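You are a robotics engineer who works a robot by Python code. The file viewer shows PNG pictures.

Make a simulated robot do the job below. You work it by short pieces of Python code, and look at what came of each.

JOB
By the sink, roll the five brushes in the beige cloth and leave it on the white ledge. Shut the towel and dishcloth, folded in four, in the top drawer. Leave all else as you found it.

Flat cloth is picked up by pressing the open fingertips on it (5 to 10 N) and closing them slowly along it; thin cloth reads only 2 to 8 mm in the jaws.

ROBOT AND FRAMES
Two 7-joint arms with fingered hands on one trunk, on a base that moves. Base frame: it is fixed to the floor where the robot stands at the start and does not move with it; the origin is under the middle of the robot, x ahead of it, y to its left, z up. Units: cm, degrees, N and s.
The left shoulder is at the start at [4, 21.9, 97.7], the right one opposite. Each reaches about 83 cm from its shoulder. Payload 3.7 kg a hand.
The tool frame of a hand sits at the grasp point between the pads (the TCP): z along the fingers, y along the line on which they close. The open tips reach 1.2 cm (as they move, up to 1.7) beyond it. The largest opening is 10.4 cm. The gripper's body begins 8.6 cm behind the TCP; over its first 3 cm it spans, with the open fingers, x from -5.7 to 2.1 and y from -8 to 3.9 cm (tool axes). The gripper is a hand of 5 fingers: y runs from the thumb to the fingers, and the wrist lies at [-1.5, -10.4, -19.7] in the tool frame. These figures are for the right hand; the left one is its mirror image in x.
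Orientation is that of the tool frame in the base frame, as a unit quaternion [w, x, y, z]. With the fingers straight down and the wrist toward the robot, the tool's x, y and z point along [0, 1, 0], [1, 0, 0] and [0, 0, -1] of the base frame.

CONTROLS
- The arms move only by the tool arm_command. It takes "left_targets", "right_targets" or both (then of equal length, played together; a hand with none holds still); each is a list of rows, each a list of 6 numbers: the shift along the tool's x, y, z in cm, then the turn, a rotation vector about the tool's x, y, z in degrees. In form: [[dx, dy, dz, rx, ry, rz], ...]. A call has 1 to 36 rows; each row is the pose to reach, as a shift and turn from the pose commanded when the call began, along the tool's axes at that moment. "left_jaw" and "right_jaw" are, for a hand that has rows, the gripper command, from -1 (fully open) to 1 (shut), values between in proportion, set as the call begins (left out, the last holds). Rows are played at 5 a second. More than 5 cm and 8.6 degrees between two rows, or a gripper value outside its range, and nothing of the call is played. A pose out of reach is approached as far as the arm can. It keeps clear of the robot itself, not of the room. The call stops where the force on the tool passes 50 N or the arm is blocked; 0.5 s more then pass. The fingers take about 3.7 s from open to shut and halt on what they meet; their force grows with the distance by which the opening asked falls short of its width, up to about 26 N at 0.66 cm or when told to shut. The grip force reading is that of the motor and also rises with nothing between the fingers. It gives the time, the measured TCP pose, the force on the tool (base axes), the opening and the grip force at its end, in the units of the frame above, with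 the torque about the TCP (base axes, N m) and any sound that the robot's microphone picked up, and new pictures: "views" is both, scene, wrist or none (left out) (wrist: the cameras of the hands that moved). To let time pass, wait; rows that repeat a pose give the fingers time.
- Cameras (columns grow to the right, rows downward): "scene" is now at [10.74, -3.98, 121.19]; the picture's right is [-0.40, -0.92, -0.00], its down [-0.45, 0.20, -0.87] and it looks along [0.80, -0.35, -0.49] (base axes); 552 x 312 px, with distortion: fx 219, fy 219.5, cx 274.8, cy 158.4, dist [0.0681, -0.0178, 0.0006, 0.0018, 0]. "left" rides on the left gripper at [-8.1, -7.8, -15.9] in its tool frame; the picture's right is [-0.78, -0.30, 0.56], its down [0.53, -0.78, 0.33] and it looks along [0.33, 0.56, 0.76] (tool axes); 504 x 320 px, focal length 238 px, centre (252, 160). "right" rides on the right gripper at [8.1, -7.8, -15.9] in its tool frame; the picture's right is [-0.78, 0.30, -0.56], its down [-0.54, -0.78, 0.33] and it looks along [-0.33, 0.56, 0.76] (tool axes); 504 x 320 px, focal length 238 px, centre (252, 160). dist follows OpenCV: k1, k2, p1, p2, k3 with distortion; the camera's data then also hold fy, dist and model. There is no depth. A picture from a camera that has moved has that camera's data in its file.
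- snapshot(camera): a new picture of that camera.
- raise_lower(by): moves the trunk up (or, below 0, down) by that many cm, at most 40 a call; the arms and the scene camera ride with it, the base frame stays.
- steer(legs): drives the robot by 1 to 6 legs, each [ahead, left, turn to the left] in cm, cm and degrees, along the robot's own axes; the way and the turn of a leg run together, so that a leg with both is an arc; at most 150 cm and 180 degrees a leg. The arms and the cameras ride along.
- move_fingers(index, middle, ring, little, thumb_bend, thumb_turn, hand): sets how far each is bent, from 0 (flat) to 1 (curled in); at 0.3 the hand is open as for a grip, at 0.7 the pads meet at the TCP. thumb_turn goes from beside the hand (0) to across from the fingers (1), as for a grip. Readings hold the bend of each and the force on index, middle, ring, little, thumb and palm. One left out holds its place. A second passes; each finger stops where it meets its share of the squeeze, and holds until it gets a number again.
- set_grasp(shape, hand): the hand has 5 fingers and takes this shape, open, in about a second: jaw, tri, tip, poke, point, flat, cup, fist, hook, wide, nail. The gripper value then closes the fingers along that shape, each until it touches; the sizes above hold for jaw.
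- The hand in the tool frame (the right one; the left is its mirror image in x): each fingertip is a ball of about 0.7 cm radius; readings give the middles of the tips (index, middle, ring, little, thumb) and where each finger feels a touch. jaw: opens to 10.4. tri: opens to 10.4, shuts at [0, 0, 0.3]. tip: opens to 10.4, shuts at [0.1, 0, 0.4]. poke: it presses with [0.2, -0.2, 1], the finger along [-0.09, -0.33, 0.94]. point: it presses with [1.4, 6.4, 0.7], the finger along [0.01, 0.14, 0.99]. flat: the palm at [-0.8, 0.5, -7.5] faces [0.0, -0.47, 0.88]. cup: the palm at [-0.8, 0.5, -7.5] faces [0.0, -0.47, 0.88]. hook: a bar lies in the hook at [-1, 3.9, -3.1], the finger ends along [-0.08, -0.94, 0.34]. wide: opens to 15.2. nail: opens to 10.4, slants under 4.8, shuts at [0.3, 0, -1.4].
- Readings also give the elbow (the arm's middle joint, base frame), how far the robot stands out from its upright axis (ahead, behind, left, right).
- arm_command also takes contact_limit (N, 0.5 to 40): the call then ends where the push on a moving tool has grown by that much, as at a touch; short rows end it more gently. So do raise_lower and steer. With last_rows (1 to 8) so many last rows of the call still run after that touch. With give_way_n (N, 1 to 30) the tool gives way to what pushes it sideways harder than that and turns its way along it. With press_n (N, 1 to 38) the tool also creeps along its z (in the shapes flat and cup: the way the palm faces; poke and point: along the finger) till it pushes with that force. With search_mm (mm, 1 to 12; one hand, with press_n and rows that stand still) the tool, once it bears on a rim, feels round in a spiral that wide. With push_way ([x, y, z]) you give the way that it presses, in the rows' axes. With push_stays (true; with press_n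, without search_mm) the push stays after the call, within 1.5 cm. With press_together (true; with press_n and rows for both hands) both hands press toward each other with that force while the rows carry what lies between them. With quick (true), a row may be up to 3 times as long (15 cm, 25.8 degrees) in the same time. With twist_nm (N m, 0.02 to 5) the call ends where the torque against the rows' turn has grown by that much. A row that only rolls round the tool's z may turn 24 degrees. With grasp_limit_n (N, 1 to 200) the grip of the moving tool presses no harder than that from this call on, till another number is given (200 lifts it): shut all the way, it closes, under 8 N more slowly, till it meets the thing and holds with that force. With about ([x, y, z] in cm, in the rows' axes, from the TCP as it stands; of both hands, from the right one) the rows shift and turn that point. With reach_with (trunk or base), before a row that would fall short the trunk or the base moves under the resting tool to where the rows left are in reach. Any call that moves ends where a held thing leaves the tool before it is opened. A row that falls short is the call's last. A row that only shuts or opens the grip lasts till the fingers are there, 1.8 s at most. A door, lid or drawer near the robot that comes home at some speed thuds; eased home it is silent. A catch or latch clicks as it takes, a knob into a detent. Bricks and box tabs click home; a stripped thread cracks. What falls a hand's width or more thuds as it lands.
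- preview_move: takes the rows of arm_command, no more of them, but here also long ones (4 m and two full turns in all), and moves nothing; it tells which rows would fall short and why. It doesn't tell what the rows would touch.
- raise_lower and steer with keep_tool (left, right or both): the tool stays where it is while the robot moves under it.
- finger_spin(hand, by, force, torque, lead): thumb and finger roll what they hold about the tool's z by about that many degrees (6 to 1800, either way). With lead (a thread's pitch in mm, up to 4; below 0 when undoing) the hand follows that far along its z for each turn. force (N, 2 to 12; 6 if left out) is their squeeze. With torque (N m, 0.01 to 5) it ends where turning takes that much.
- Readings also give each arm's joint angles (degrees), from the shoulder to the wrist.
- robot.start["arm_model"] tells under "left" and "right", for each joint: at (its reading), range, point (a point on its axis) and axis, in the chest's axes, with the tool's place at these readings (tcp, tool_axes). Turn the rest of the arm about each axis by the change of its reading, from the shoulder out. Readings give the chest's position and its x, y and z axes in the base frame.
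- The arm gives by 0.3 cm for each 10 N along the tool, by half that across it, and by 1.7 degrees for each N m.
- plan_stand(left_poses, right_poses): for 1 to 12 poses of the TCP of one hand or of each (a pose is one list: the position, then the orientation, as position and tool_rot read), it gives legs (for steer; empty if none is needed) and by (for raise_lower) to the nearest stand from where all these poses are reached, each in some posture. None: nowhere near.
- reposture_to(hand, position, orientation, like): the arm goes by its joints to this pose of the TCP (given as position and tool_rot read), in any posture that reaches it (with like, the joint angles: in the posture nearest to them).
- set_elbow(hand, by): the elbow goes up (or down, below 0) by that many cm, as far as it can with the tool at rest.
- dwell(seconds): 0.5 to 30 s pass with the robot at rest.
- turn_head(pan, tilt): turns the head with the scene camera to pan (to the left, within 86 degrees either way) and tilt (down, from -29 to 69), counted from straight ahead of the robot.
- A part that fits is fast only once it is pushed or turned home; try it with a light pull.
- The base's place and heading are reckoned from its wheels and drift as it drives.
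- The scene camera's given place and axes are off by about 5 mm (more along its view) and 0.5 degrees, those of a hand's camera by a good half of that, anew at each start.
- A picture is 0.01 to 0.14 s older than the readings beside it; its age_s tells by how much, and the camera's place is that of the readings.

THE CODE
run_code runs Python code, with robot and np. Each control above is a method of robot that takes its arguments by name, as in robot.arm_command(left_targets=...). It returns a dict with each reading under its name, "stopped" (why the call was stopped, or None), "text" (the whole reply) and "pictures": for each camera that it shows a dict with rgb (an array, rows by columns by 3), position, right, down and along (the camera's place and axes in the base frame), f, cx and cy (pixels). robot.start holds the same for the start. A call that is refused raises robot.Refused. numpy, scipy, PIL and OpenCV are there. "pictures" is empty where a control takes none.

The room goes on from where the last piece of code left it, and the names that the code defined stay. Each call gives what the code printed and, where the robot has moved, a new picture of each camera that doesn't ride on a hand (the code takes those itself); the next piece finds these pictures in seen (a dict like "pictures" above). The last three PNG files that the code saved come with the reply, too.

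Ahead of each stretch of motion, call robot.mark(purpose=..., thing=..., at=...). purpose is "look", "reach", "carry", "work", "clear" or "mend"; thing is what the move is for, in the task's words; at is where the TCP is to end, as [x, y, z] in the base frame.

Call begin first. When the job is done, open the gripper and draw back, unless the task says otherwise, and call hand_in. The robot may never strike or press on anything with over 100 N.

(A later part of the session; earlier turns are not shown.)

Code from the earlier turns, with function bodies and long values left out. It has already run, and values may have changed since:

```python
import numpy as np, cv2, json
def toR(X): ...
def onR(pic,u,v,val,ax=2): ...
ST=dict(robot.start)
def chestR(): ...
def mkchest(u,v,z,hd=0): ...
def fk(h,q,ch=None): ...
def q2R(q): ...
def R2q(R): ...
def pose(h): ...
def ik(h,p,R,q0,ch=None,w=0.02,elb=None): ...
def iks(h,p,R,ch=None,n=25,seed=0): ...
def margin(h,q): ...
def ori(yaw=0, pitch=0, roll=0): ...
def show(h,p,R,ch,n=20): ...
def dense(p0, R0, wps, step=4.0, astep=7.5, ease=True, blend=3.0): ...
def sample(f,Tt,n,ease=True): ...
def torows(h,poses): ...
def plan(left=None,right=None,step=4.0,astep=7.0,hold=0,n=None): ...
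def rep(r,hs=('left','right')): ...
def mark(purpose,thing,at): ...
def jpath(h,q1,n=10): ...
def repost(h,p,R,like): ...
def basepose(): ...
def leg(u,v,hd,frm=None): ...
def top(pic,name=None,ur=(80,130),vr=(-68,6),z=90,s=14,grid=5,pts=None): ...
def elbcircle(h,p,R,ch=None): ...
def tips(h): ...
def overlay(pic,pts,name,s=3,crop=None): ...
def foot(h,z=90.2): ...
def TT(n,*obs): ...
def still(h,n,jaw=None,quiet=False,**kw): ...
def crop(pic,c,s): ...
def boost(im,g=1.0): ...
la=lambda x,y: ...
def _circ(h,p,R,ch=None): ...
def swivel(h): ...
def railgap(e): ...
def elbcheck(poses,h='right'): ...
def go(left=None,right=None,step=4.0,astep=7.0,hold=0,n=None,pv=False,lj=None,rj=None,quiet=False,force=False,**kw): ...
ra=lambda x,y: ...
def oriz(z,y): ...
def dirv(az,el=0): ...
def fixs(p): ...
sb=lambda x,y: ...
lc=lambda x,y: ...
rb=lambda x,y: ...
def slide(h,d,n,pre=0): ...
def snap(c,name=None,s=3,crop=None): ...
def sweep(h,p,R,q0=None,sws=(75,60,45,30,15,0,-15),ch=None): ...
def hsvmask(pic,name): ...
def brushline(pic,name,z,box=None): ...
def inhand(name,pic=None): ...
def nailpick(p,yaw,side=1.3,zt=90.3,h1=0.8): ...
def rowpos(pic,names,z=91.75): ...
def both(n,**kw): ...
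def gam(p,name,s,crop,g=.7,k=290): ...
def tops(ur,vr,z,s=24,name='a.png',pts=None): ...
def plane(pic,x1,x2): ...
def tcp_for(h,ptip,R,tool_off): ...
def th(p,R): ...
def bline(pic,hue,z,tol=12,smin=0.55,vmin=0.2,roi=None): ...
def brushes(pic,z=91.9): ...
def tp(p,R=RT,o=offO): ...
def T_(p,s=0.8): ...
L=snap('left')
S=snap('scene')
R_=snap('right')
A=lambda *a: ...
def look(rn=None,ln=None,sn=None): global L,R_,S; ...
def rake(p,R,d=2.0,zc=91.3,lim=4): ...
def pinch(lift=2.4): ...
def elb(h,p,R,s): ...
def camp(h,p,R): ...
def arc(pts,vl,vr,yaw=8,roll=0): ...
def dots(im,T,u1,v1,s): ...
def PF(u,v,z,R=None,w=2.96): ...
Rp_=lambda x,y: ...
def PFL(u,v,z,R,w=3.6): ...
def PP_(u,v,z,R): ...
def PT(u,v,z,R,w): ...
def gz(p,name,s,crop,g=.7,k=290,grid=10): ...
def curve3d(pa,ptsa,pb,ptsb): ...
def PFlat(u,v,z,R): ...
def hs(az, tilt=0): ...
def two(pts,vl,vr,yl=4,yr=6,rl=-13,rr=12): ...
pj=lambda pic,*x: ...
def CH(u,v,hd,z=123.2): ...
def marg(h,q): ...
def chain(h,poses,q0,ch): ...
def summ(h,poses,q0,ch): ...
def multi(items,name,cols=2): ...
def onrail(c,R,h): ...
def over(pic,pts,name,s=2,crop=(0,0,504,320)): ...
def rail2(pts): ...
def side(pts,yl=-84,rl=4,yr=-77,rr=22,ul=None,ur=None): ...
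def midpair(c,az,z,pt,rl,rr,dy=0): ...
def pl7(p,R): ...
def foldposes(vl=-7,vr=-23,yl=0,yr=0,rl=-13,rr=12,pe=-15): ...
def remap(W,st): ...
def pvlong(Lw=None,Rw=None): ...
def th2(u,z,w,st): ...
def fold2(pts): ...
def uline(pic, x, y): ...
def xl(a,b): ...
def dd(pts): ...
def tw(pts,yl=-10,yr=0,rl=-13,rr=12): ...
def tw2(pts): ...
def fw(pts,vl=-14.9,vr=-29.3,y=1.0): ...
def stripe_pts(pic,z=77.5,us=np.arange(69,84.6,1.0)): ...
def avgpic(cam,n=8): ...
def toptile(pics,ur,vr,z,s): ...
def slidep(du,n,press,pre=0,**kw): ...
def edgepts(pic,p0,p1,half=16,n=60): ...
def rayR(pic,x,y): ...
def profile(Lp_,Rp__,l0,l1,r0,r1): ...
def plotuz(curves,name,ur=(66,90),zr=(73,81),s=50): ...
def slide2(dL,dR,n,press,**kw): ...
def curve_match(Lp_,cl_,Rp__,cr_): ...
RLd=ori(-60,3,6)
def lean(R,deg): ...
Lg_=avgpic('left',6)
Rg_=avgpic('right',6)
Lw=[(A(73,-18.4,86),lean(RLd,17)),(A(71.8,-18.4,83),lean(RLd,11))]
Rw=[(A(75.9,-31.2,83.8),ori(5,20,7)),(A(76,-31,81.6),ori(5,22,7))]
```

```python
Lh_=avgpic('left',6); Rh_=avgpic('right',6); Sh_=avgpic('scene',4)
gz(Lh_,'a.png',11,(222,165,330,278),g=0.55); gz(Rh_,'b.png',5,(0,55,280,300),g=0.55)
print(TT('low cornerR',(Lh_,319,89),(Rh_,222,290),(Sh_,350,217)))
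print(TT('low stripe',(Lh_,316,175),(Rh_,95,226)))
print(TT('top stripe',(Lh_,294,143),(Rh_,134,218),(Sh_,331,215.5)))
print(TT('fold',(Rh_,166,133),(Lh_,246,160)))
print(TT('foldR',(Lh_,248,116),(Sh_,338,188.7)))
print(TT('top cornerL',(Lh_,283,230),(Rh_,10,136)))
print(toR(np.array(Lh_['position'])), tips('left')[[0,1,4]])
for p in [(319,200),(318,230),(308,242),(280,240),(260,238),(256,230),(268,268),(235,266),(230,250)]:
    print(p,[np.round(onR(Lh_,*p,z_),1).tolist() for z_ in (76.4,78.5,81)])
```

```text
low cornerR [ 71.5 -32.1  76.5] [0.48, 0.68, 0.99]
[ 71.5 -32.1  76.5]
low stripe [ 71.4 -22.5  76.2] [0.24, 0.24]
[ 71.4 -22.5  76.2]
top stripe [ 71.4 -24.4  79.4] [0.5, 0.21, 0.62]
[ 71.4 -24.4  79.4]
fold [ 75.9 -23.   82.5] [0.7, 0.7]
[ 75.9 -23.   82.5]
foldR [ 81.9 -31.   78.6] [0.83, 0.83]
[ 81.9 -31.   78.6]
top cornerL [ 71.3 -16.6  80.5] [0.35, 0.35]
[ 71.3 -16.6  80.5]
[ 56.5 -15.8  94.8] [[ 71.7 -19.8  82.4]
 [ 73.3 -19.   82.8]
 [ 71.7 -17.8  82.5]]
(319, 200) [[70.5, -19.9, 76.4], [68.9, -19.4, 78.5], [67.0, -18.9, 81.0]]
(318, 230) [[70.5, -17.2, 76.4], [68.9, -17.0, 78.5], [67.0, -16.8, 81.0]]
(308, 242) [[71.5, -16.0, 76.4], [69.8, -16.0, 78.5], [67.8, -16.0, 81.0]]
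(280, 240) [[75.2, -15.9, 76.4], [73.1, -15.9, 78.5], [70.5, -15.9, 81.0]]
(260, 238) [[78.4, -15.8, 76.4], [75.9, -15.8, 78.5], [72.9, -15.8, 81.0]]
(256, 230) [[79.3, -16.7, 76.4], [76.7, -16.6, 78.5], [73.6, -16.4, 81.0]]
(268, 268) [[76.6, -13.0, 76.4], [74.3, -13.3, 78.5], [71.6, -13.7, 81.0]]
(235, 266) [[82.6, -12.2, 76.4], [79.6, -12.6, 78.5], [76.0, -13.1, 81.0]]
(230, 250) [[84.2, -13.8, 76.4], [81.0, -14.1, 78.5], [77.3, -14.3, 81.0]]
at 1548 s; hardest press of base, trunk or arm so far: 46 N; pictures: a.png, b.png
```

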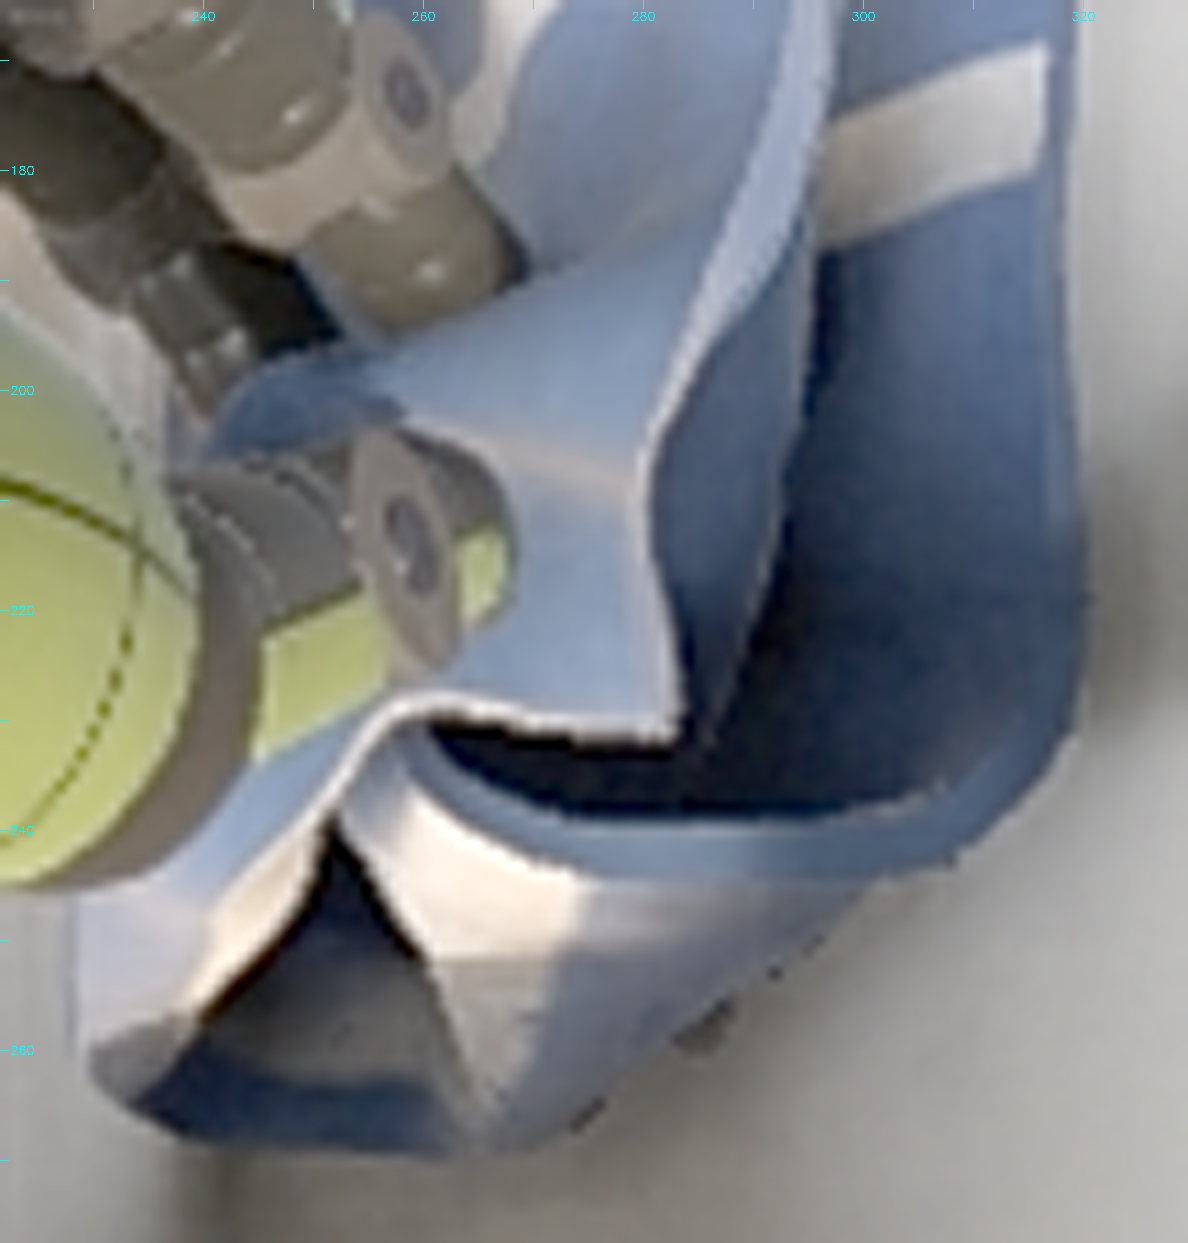

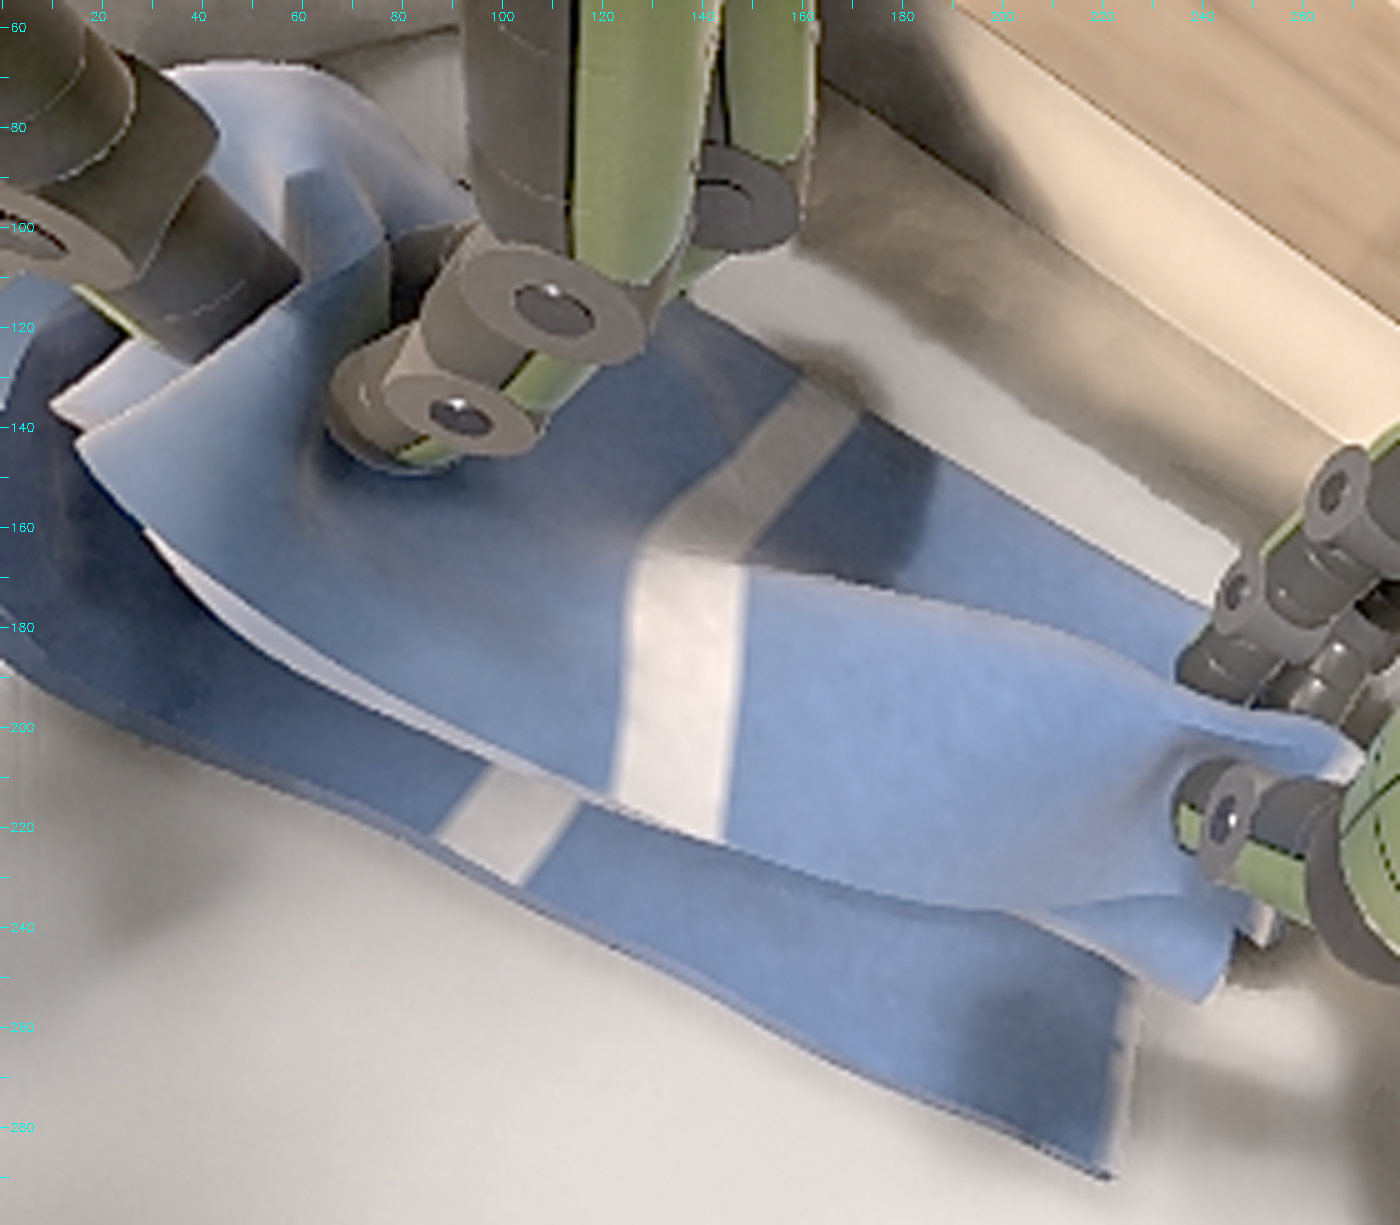

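```python
Lw=[(A(72.0,-17.2,81.2),lean(RLd,8)),(A(72.2,-16.5,79.6),lean(RLd,6))]
Rw=[(A(75.8,-30.1,80.3),ori(5,20,7)),(A(75.5,-29.6,79.2),ori(5,17,7))]
print(pvlong(Lw,Rw))
r=go(left=Lw,right=Rw,step=0.7,contact_limit=8)
look(); gz(L,'a.png',4,(190,60,340,290),g=0.6)
p0_,R0h=pose('left')
mark('clear','towel',p0_+A(0,1.5,2))
yv=R0h[:,1]
r=go(left=[(p0_-yv*1.5+A(0,0,0.2),R0h)],n=7,lj=0.1)
r=go(left=[(p0_-yv*1.5+A(-0.5,0,3.2),R0h)],n=3,quiet=True)
look(); gz(L,'b.png',2,(0,0,504,320)); gz(R_,'c.png',2,(0,0,504,320))
```

```text
every row is in reach
left fingertips at the last pose, as now bent (base frame): [[68.6, -28.7, 79.3], [70.3, -28.1, 79.5], [69.5, -25.7, 86.6], [70.5, -25.2, 87.3], [68.9, -26.8, 79.4]]
right fingertips at the last pose, as now bent (base frame): [[71.0, -39.7, 79.2], [71.3, -41.4, 79.1], [67.7, -43.8, 85.1], [67.4, -45.0, 85.4], [69.1, -40.5, 78.6]]
t 1550.4 stopped: None
  left [ 72.2 -16.6  79.7] z [0.22, 0.01, -0.97] yaw -60 F [-1.6  0.4  0.7] w 0.2 gf 11.5 ff [0.0, 0.1, 0.1, 0.0, 0.1, 0.0] elb [ 54.2  19.9 105.8] q [ 57.  -3. -92.  66.  30. -40.  27.]
  right [ 75.5 -29.6  79.3] z [0.28, 0.15, -0.95] yaw 5 F [-0.6 -0.8  1.7] w 0.46 gf 11.0 ff [0.1, 0.0, 0.1, 0.1, 0.1, 0.1] elb [ 32.1 -26.5  92.3] q [   4.   11.   16.   92. -142.   52.  152.]
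t 1552.1 stopped: None
  left [ 71.5 -15.2  79.7] z [0.22, 0.01, -0.97] yaw -60 F [-2.  -0.  -0.2] w 4.62 gf 0.1 ff [0.0, 0.0, 0.0, 0.0, 0.0, 0.0] elb [ 54.2  21.5 105.5] q [ 56.  -0. -92.  71.  28. -41.  28.]
at 1553 s; hardest press of base, trunk or arm so far: 46 N; pictures: scene, a.png, b.png, c.png
```

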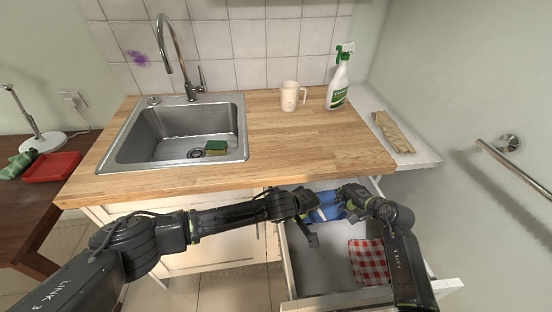

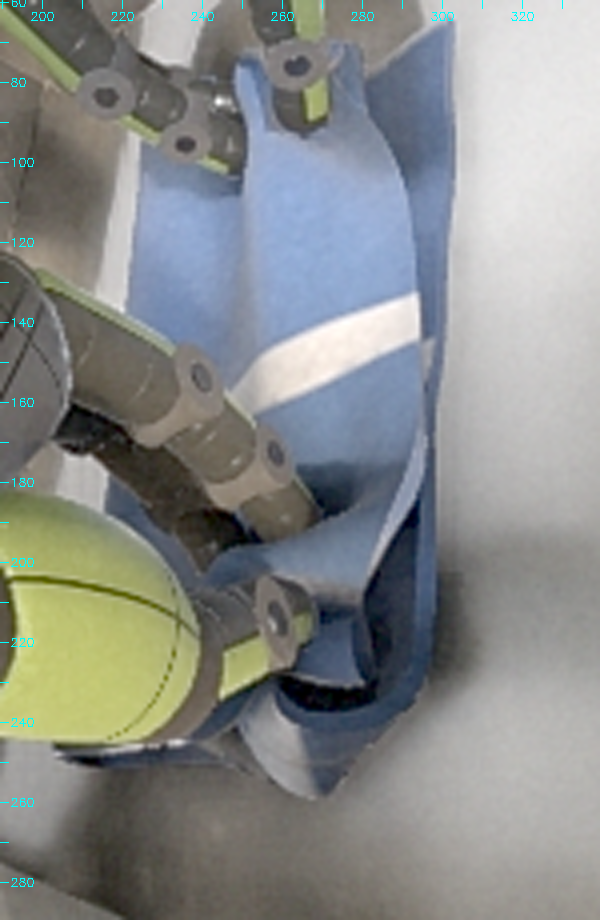

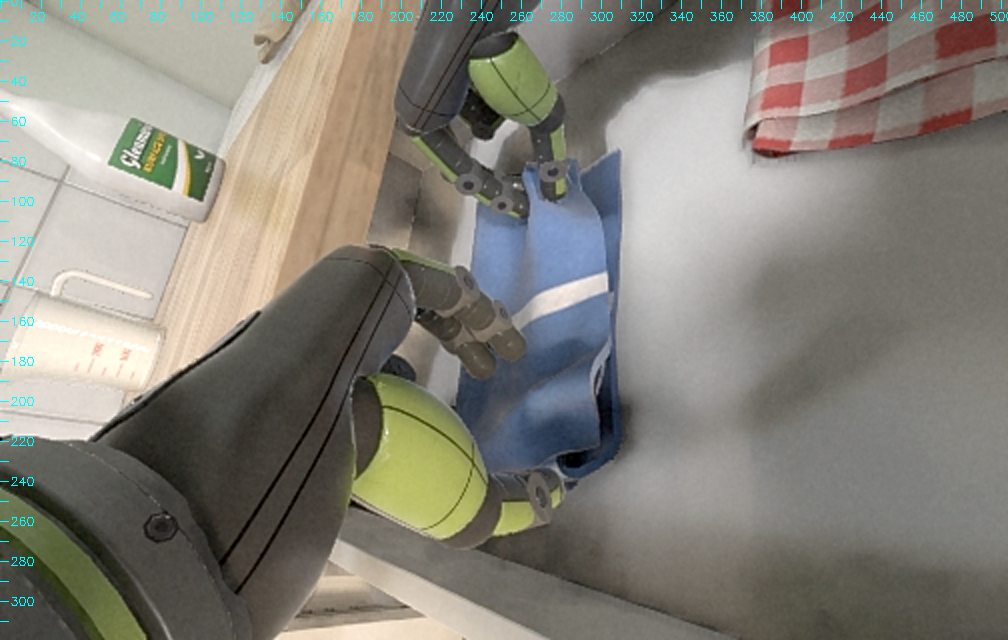

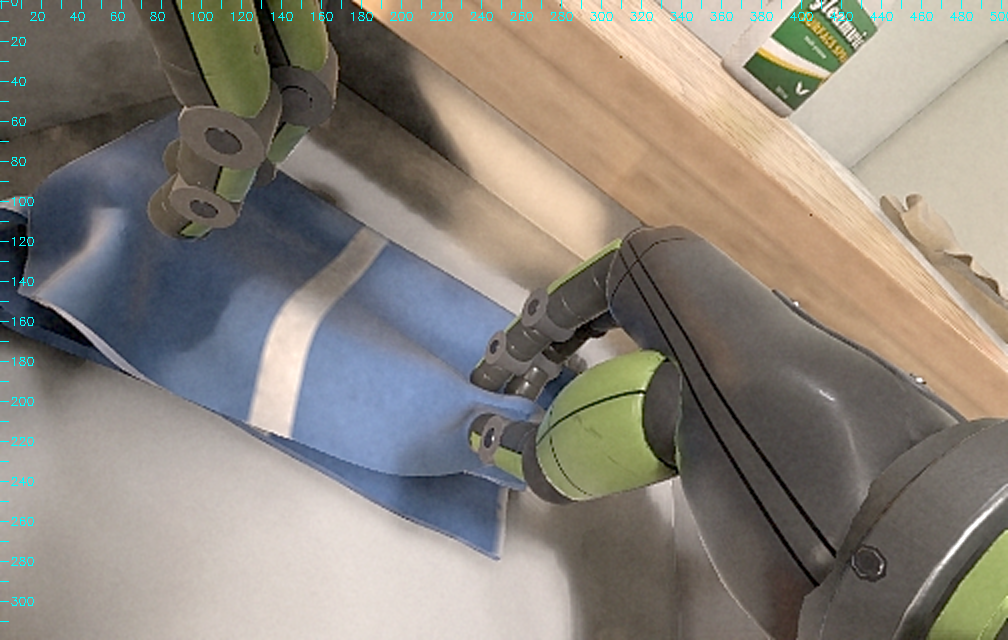

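```python
Li_=avgpic('left',6); Ri_=avgpic('right',6); Si_=avgpic('scene',4)
gz(Li_,'a.png',11,(225,160,325,265),g=0.5); gz(Ri_,'b.png',8,(0,50,130,200),g=0.45); gz(Si_,'c.png',9,(280,175,380,245))
print(toR(np.array(Li_['position'])), tips('left')[[0,1,4]])
print(TT('top cornerL',(Li_,298,223),(Ri_,9,145)))
print(TT('low cornerR',(Li_,310,74),(Ri_,249,278)))
```

```text
[ 56.6 -12.7  95.9] [[ 71.8 -18.4  82.6]
 [ 73.3 -17.5  82.9]
 [ 69.4 -12.5  82.1]]
top cornerL [ 71.1 -14.5  77.1] [0.22, 0.22]
[ 71.1 -14.5  77.1]
low cornerR [ 72.1 -33.   75.5] [0.24, 0.24]
[ 72.1 -33.   75.5]
at 1553 s; hardest press of base, trunk or arm so far: 46 N; pictures: a.png, b.png, c.png
```

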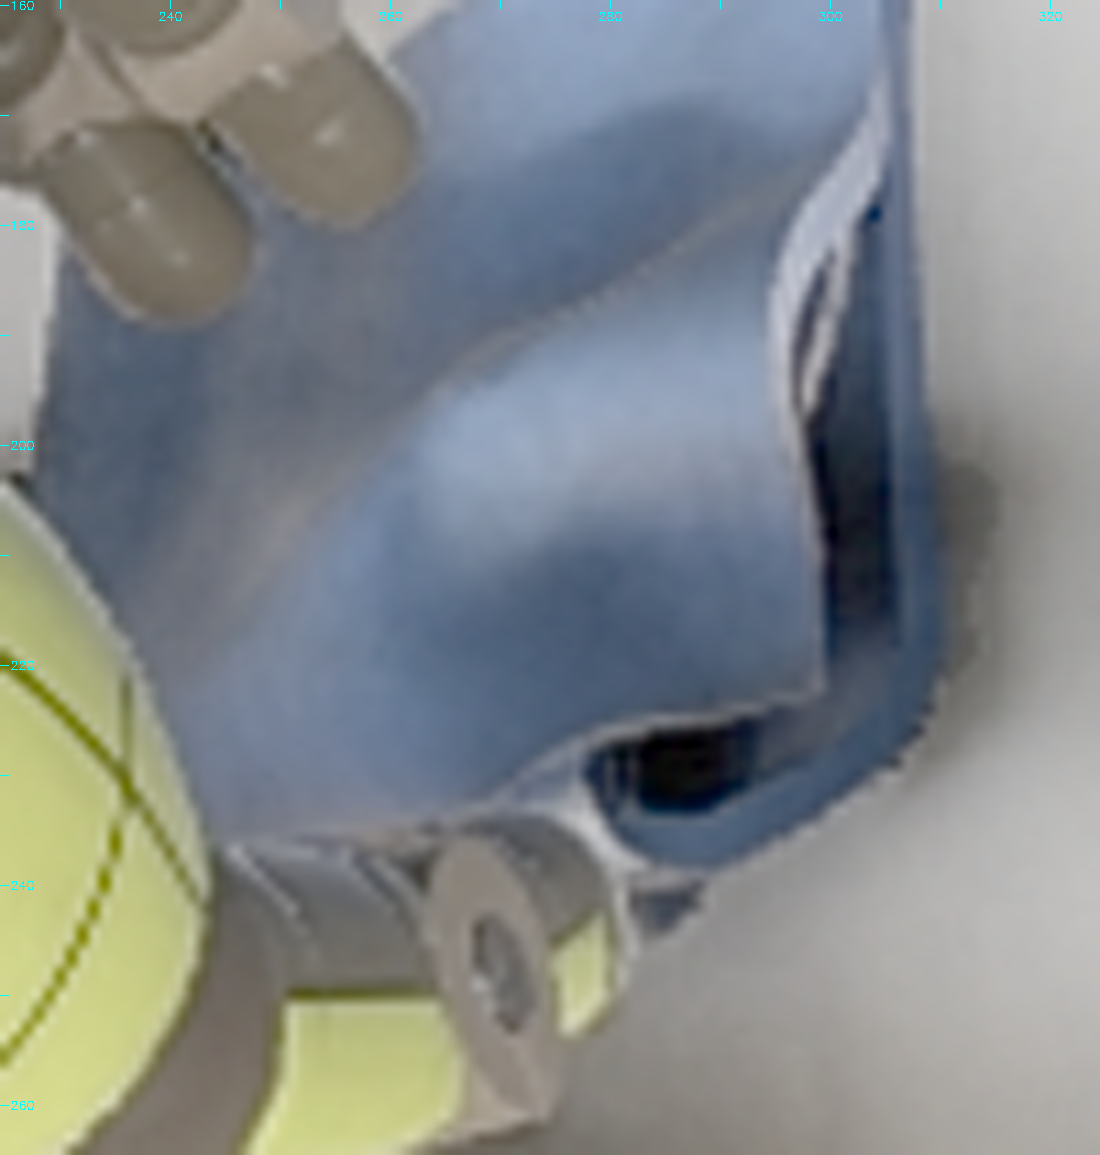

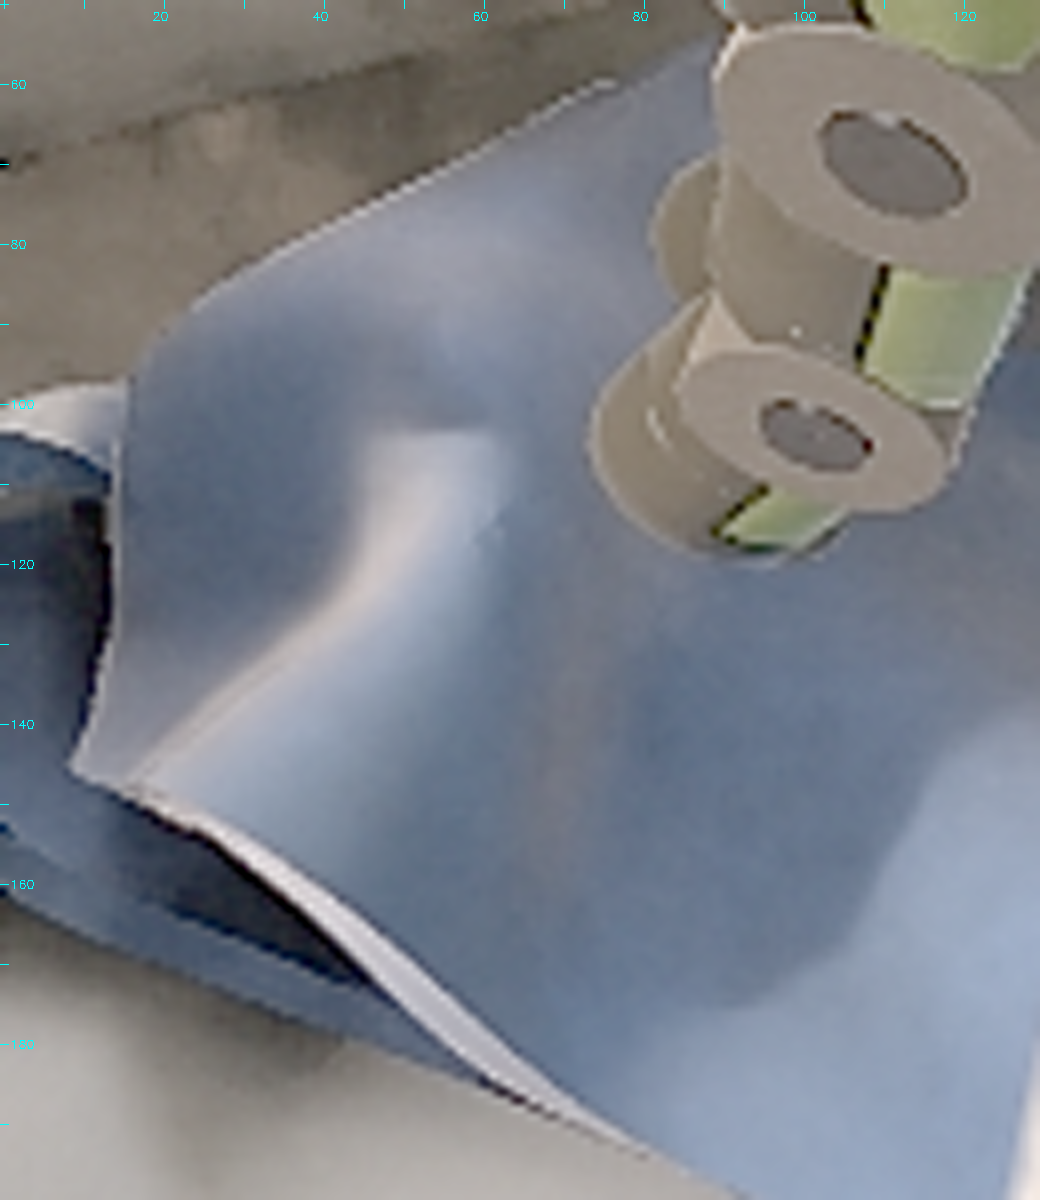

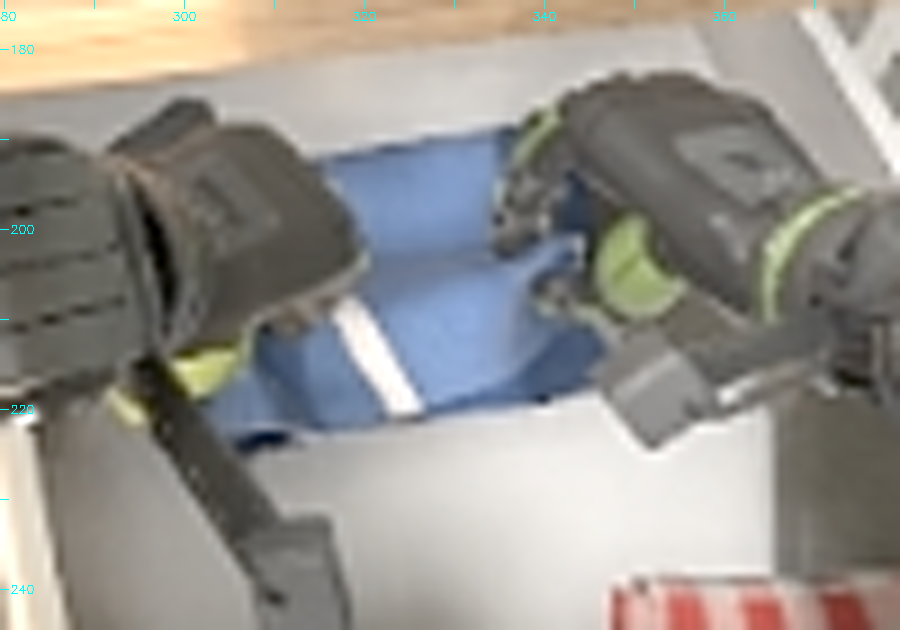

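```python
RLs=lean(ori(-85,3,0),8)
Lw=[(A(71.5,-16.8,82.5),RLs)]
print(pvlong([(A(71.5,-16.8,82.5),RLs),(A(72.3,-16.8,78),RLs),(A(72.3,-14,78),RLs)],None))
pr_,Rr_=pose('right')
mark('clear','towel',pr_+A(-2.5,0,4))
r=go(right=[(pr_+A(-1.3,0,1.3),ori(5,14,7))],n=7,rj=0.15,quiet=True)
mark('mend','towel',Lw[-1][0])
r=go(left=Lw,right=[(pr_+A(-2.8,-0.5,4),ori(5,14,7))],n=6,lj=0.55)
Lj_=avgpic('left',4); Rj_=avgpic('right',4); look()
gz(Lj_,'a.png',4,(150,40,400,300),g=0.6); gz(Rj_,'b.png',3,(0,20,330,320),g=0.6); gz(S,'c.png',9,(280,175,380,245))
```

```text
every row is in reach
left fingertips at the last pose, as now bent (base frame): [[68.3, -27.9, 77.7], [70.1, -28.0, 78.0], [71.2, -23.9, 83.8], [72.3, -23.8, 84.6], [69.6, -21.6, 77.6]]
t 1556.6 stopped: None
  left [ 71.6 -16.8  82.5] z [0.14, -0.05, -0.99] yaw -86 F [-1.8  0.2  0.1] w 2.06 gf 0.1 ff [0.1, 0.1, 0.0, 0.0, 0.0, 0.0] elb [ 56.3  20.  109.5] q [ 65.  -3. -94.  60.  79. -36. -28.]
  right [ 72.7 -30.   83.3] z [0.23, 0.14, -0.96] yaw 5 F [-0.5 -0.3 -0.2] w 4.44 gf 0.1 ff [0.0, 0.0, 0.0, 0.0, 0.0, 0.0] elb [ 30.9 -27.   92.3] q [   2.   12.   18.  103. -145.   63.  159.]
at 1557 s; hardest press of base, trunk or arm so far: 46 N; pictures: scene, a.png, b.png, c.png
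```

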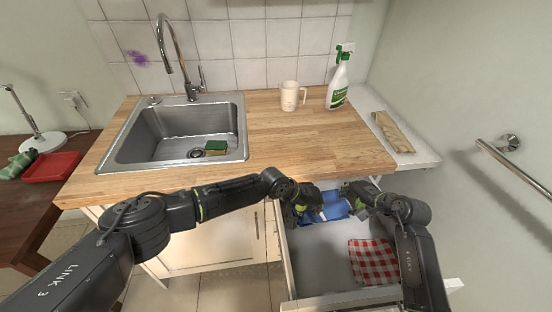

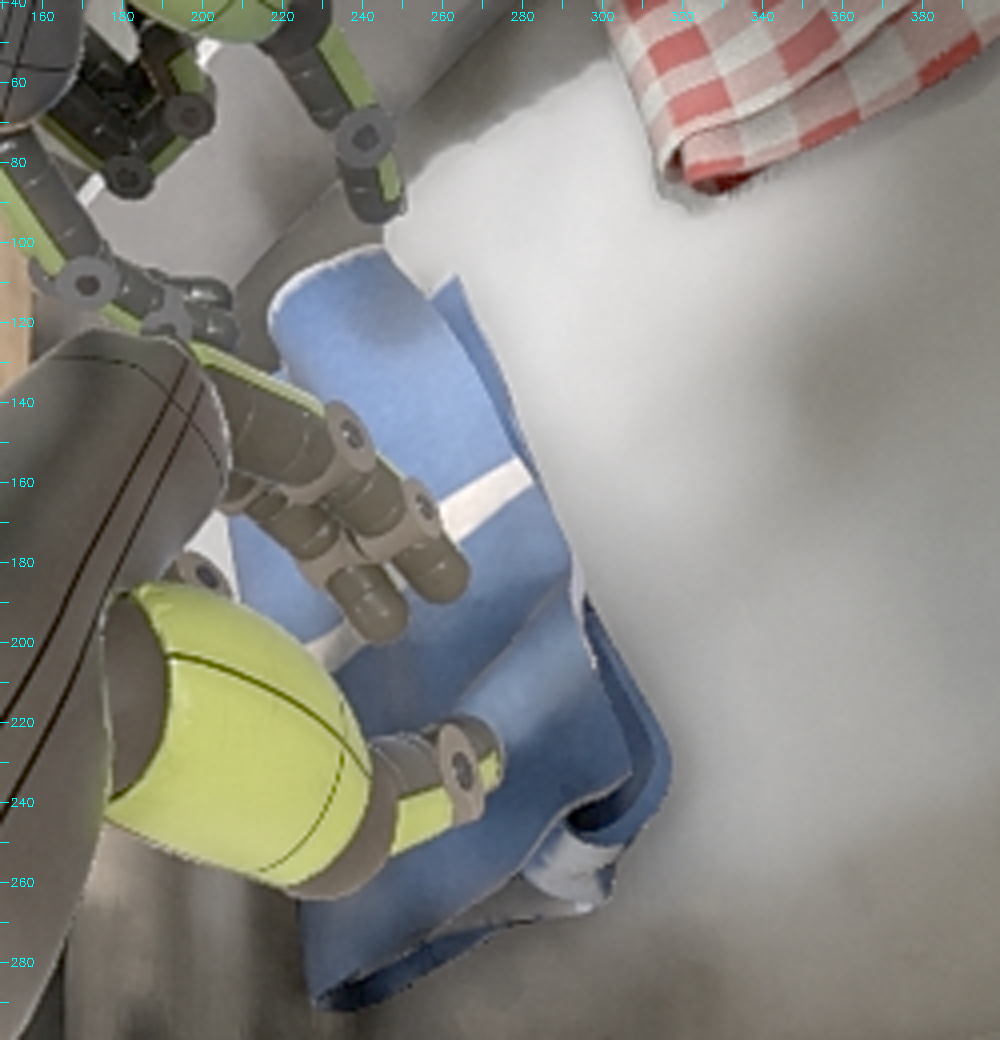

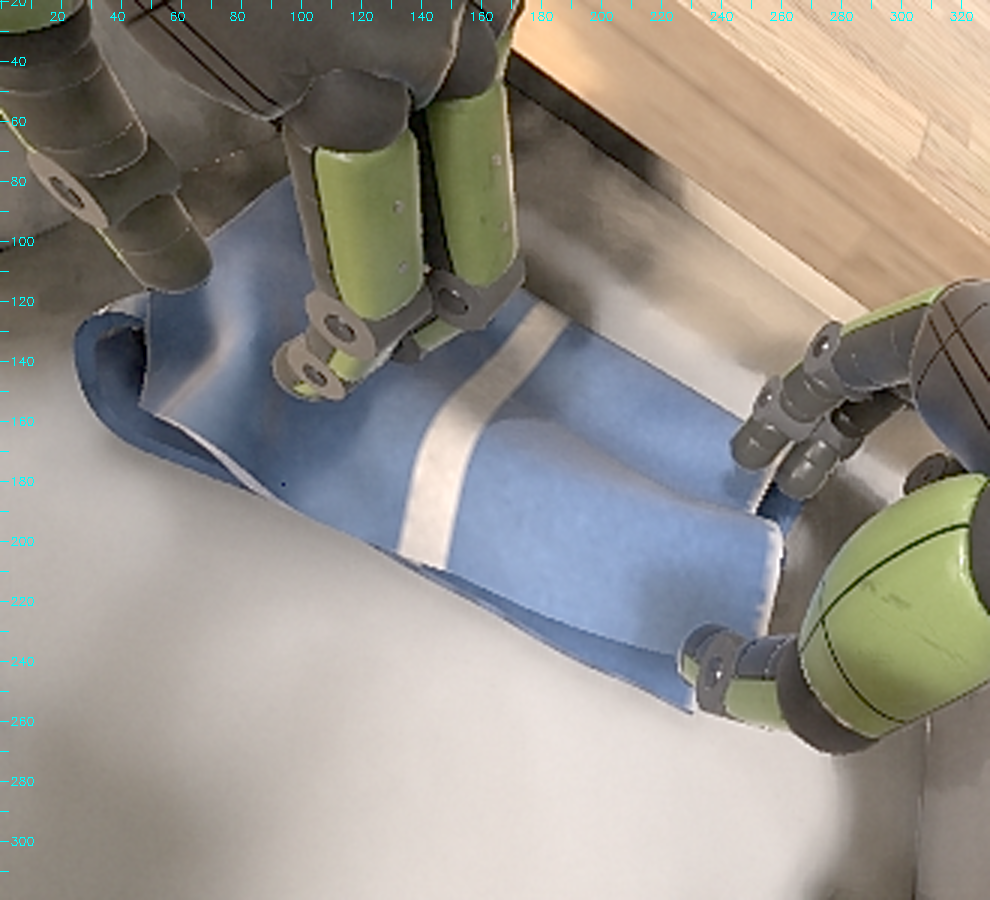

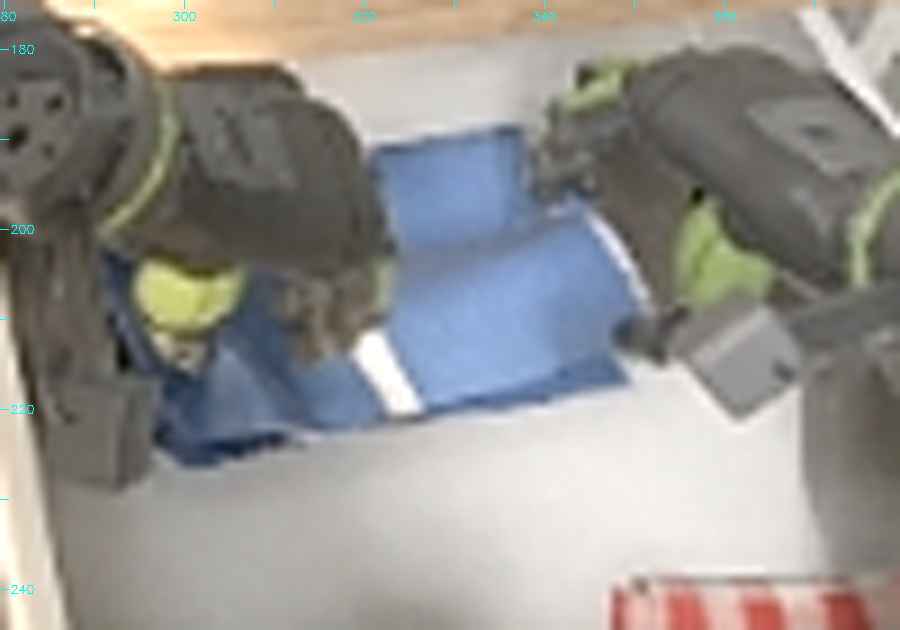

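```python
print(TT('top cornerL',(Lj_,307,233),(Rj_,46,155)))
print(TT('curl in',(Lj_,290,243),(Rj_,48,127)))
print(TT('top cornerR',(Lj_,245,101),(S,351.5,209)))
print(TT('crest',(Lj_,217,120),(Rj_,259,194),(S,344,197)))
print(TT('low cornerR',(Lj_,264,108),(Rj_,230,257),(S,349.5,217)))
print(TT('top stripe',(Lj_,280,157),(Rj_,141,206),(S,324.5,220.5)))
print(TT('fold stripe',(Lj_,222,205),(Rj_,183,124)))
for p in [(317,230),(310,246),(302,262),(298,267),(280,258),(270,272),(235,292),(227,288),(296,188)]:
    print(p,[np.round(onR(Lj_,*p,z_),1).tolist() for z_ in (76.3,77.5,79)])
for p in [(25,140),(30,125),(45,117),(35,162),(82,182),(73,132),(97,80)]:
    print('R',p,[np.round(onR(Rj_,*p,z_),1).tolist() for z_ in (76.3,77.5,79)])
gz(Lj_,'a.png',10,(220,180,330,300),g=0.45); gz(Rj_,'b.png',12,(15,100,110,200),g=0.45)
print(tips('left')[[0,1,4]],tips('right')[[0,1,4]])
```

```text
top cornerL [ 70.9 -14.6  77.2] [0.21, 0.21]
[ 70.9 -14.6  77.2]
curl in [ 71.9 -13.9  79.1] [0.32, 0.32]
[ 71.9 -13.9  79.1]
top cornerR [ 72.5 -32.6  79. ] [0.31, 0.31]
[ 72.5 -32.6  79. ]
crest [ 76.5 -31.5  80.6] [0.45, 0.3, 0.37]
[ 76.5 -31.5  80.6]
low cornerR [ 71.6 -32.3  76.1] [0.23, 0.31, 0.21]
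[ 71.6 -32.3  76.1]
top stripe [ 70.9 -22.8  77.5] [0.18, 0.35, 0.26]
[ 70.9 -22.8  77.5]
fold stripe [ 80.  -21.2  79. ] [0.76, 0.76]
[ 80.  -21.2  79. ]
(317, 230) [[70.1, -14.7, 76.3], [69.6, -14.4, 77.5], [68.9, -14.0, 79.0]]
(310, 246) [[71.3, -13.7, 76.3], [70.7, -13.4, 77.5], [69.9, -13.1, 79.0]]
(302, 262) [[72.6, -12.7, 76.3], [71.9, -12.5, 77.5], [71.0, -12.2, 79.0]]
(298, 267) [[73.2, -12.4, 76.3], [72.4, -12.2, 77.5], [71.5, -12.0, 79.0]]
(280, 258) [[74.8, -13.7, 76.3], [74.0, -13.5, 77.5], [73.0, -13.1, 79.0]]
(270, 272) [[76.4, -12.9, 76.3], [75.5, -12.6, 77.5], [74.3, -12.4, 79.0]]
(235, 292) [[81.7, -12.3, 76.3], [80.5, -12.1, 77.5], [78.9, -11.8, 79.0]]
(227, 288) [[82.9, -12.9, 76.3], [81.6, -12.7, 77.5], [80.0, -12.4, 79.0]]
(296, 188) [[70.7, -19.4, 76.3], [70.1, -18.8, 77.5], [69.4, -18.0, 79.0]]
R (25, 140) [[71.9, -12.1, 76.3], [71.2, -12.8, 77.5], [70.5, -13.7, 79.0]]
R (30, 125) [[73.3, -11.2, 76.3], [72.6, -11.9, 77.5], [71.7, -12.9, 79.0]]
R (45, 117) [[74.7, -11.2, 76.3], [73.9, -11.9, 77.5], [73.0, -12.9, 79.0]]
R (35, 162) [[70.7, -14.1, 76.3], [70.1, -14.7, 77.5], [69.4, -15.5, 79.0]]
R (82, 182) [[71.1, -17.7, 76.3], [70.5, -18.1, 77.5], [69.8, -18.7, 79.0]]
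R (73, 132) [[74.9, -13.7, 76.3], [74.1, -14.4, 77.5], [73.1, -15.2, 79.0]]
R (97, 80) [[82.4, -10.2, 76.3], [81.2, -11.0, 77.5], [79.7, -12.1, 79.0]]
[[ 70.9 -18.7  82.2]
 [ 72.8 -18.6  82.3]
 [ 71.5 -14.9  82.1]] [[ 75.5 -28.8  83.7]
 [ 75.8 -30.6  83.5]
 [ 69.8 -30.3  82.3]]
at 1557 s; hardest press of base, trunk or arm so far: 46 N; pictures: a.png, b.png
```

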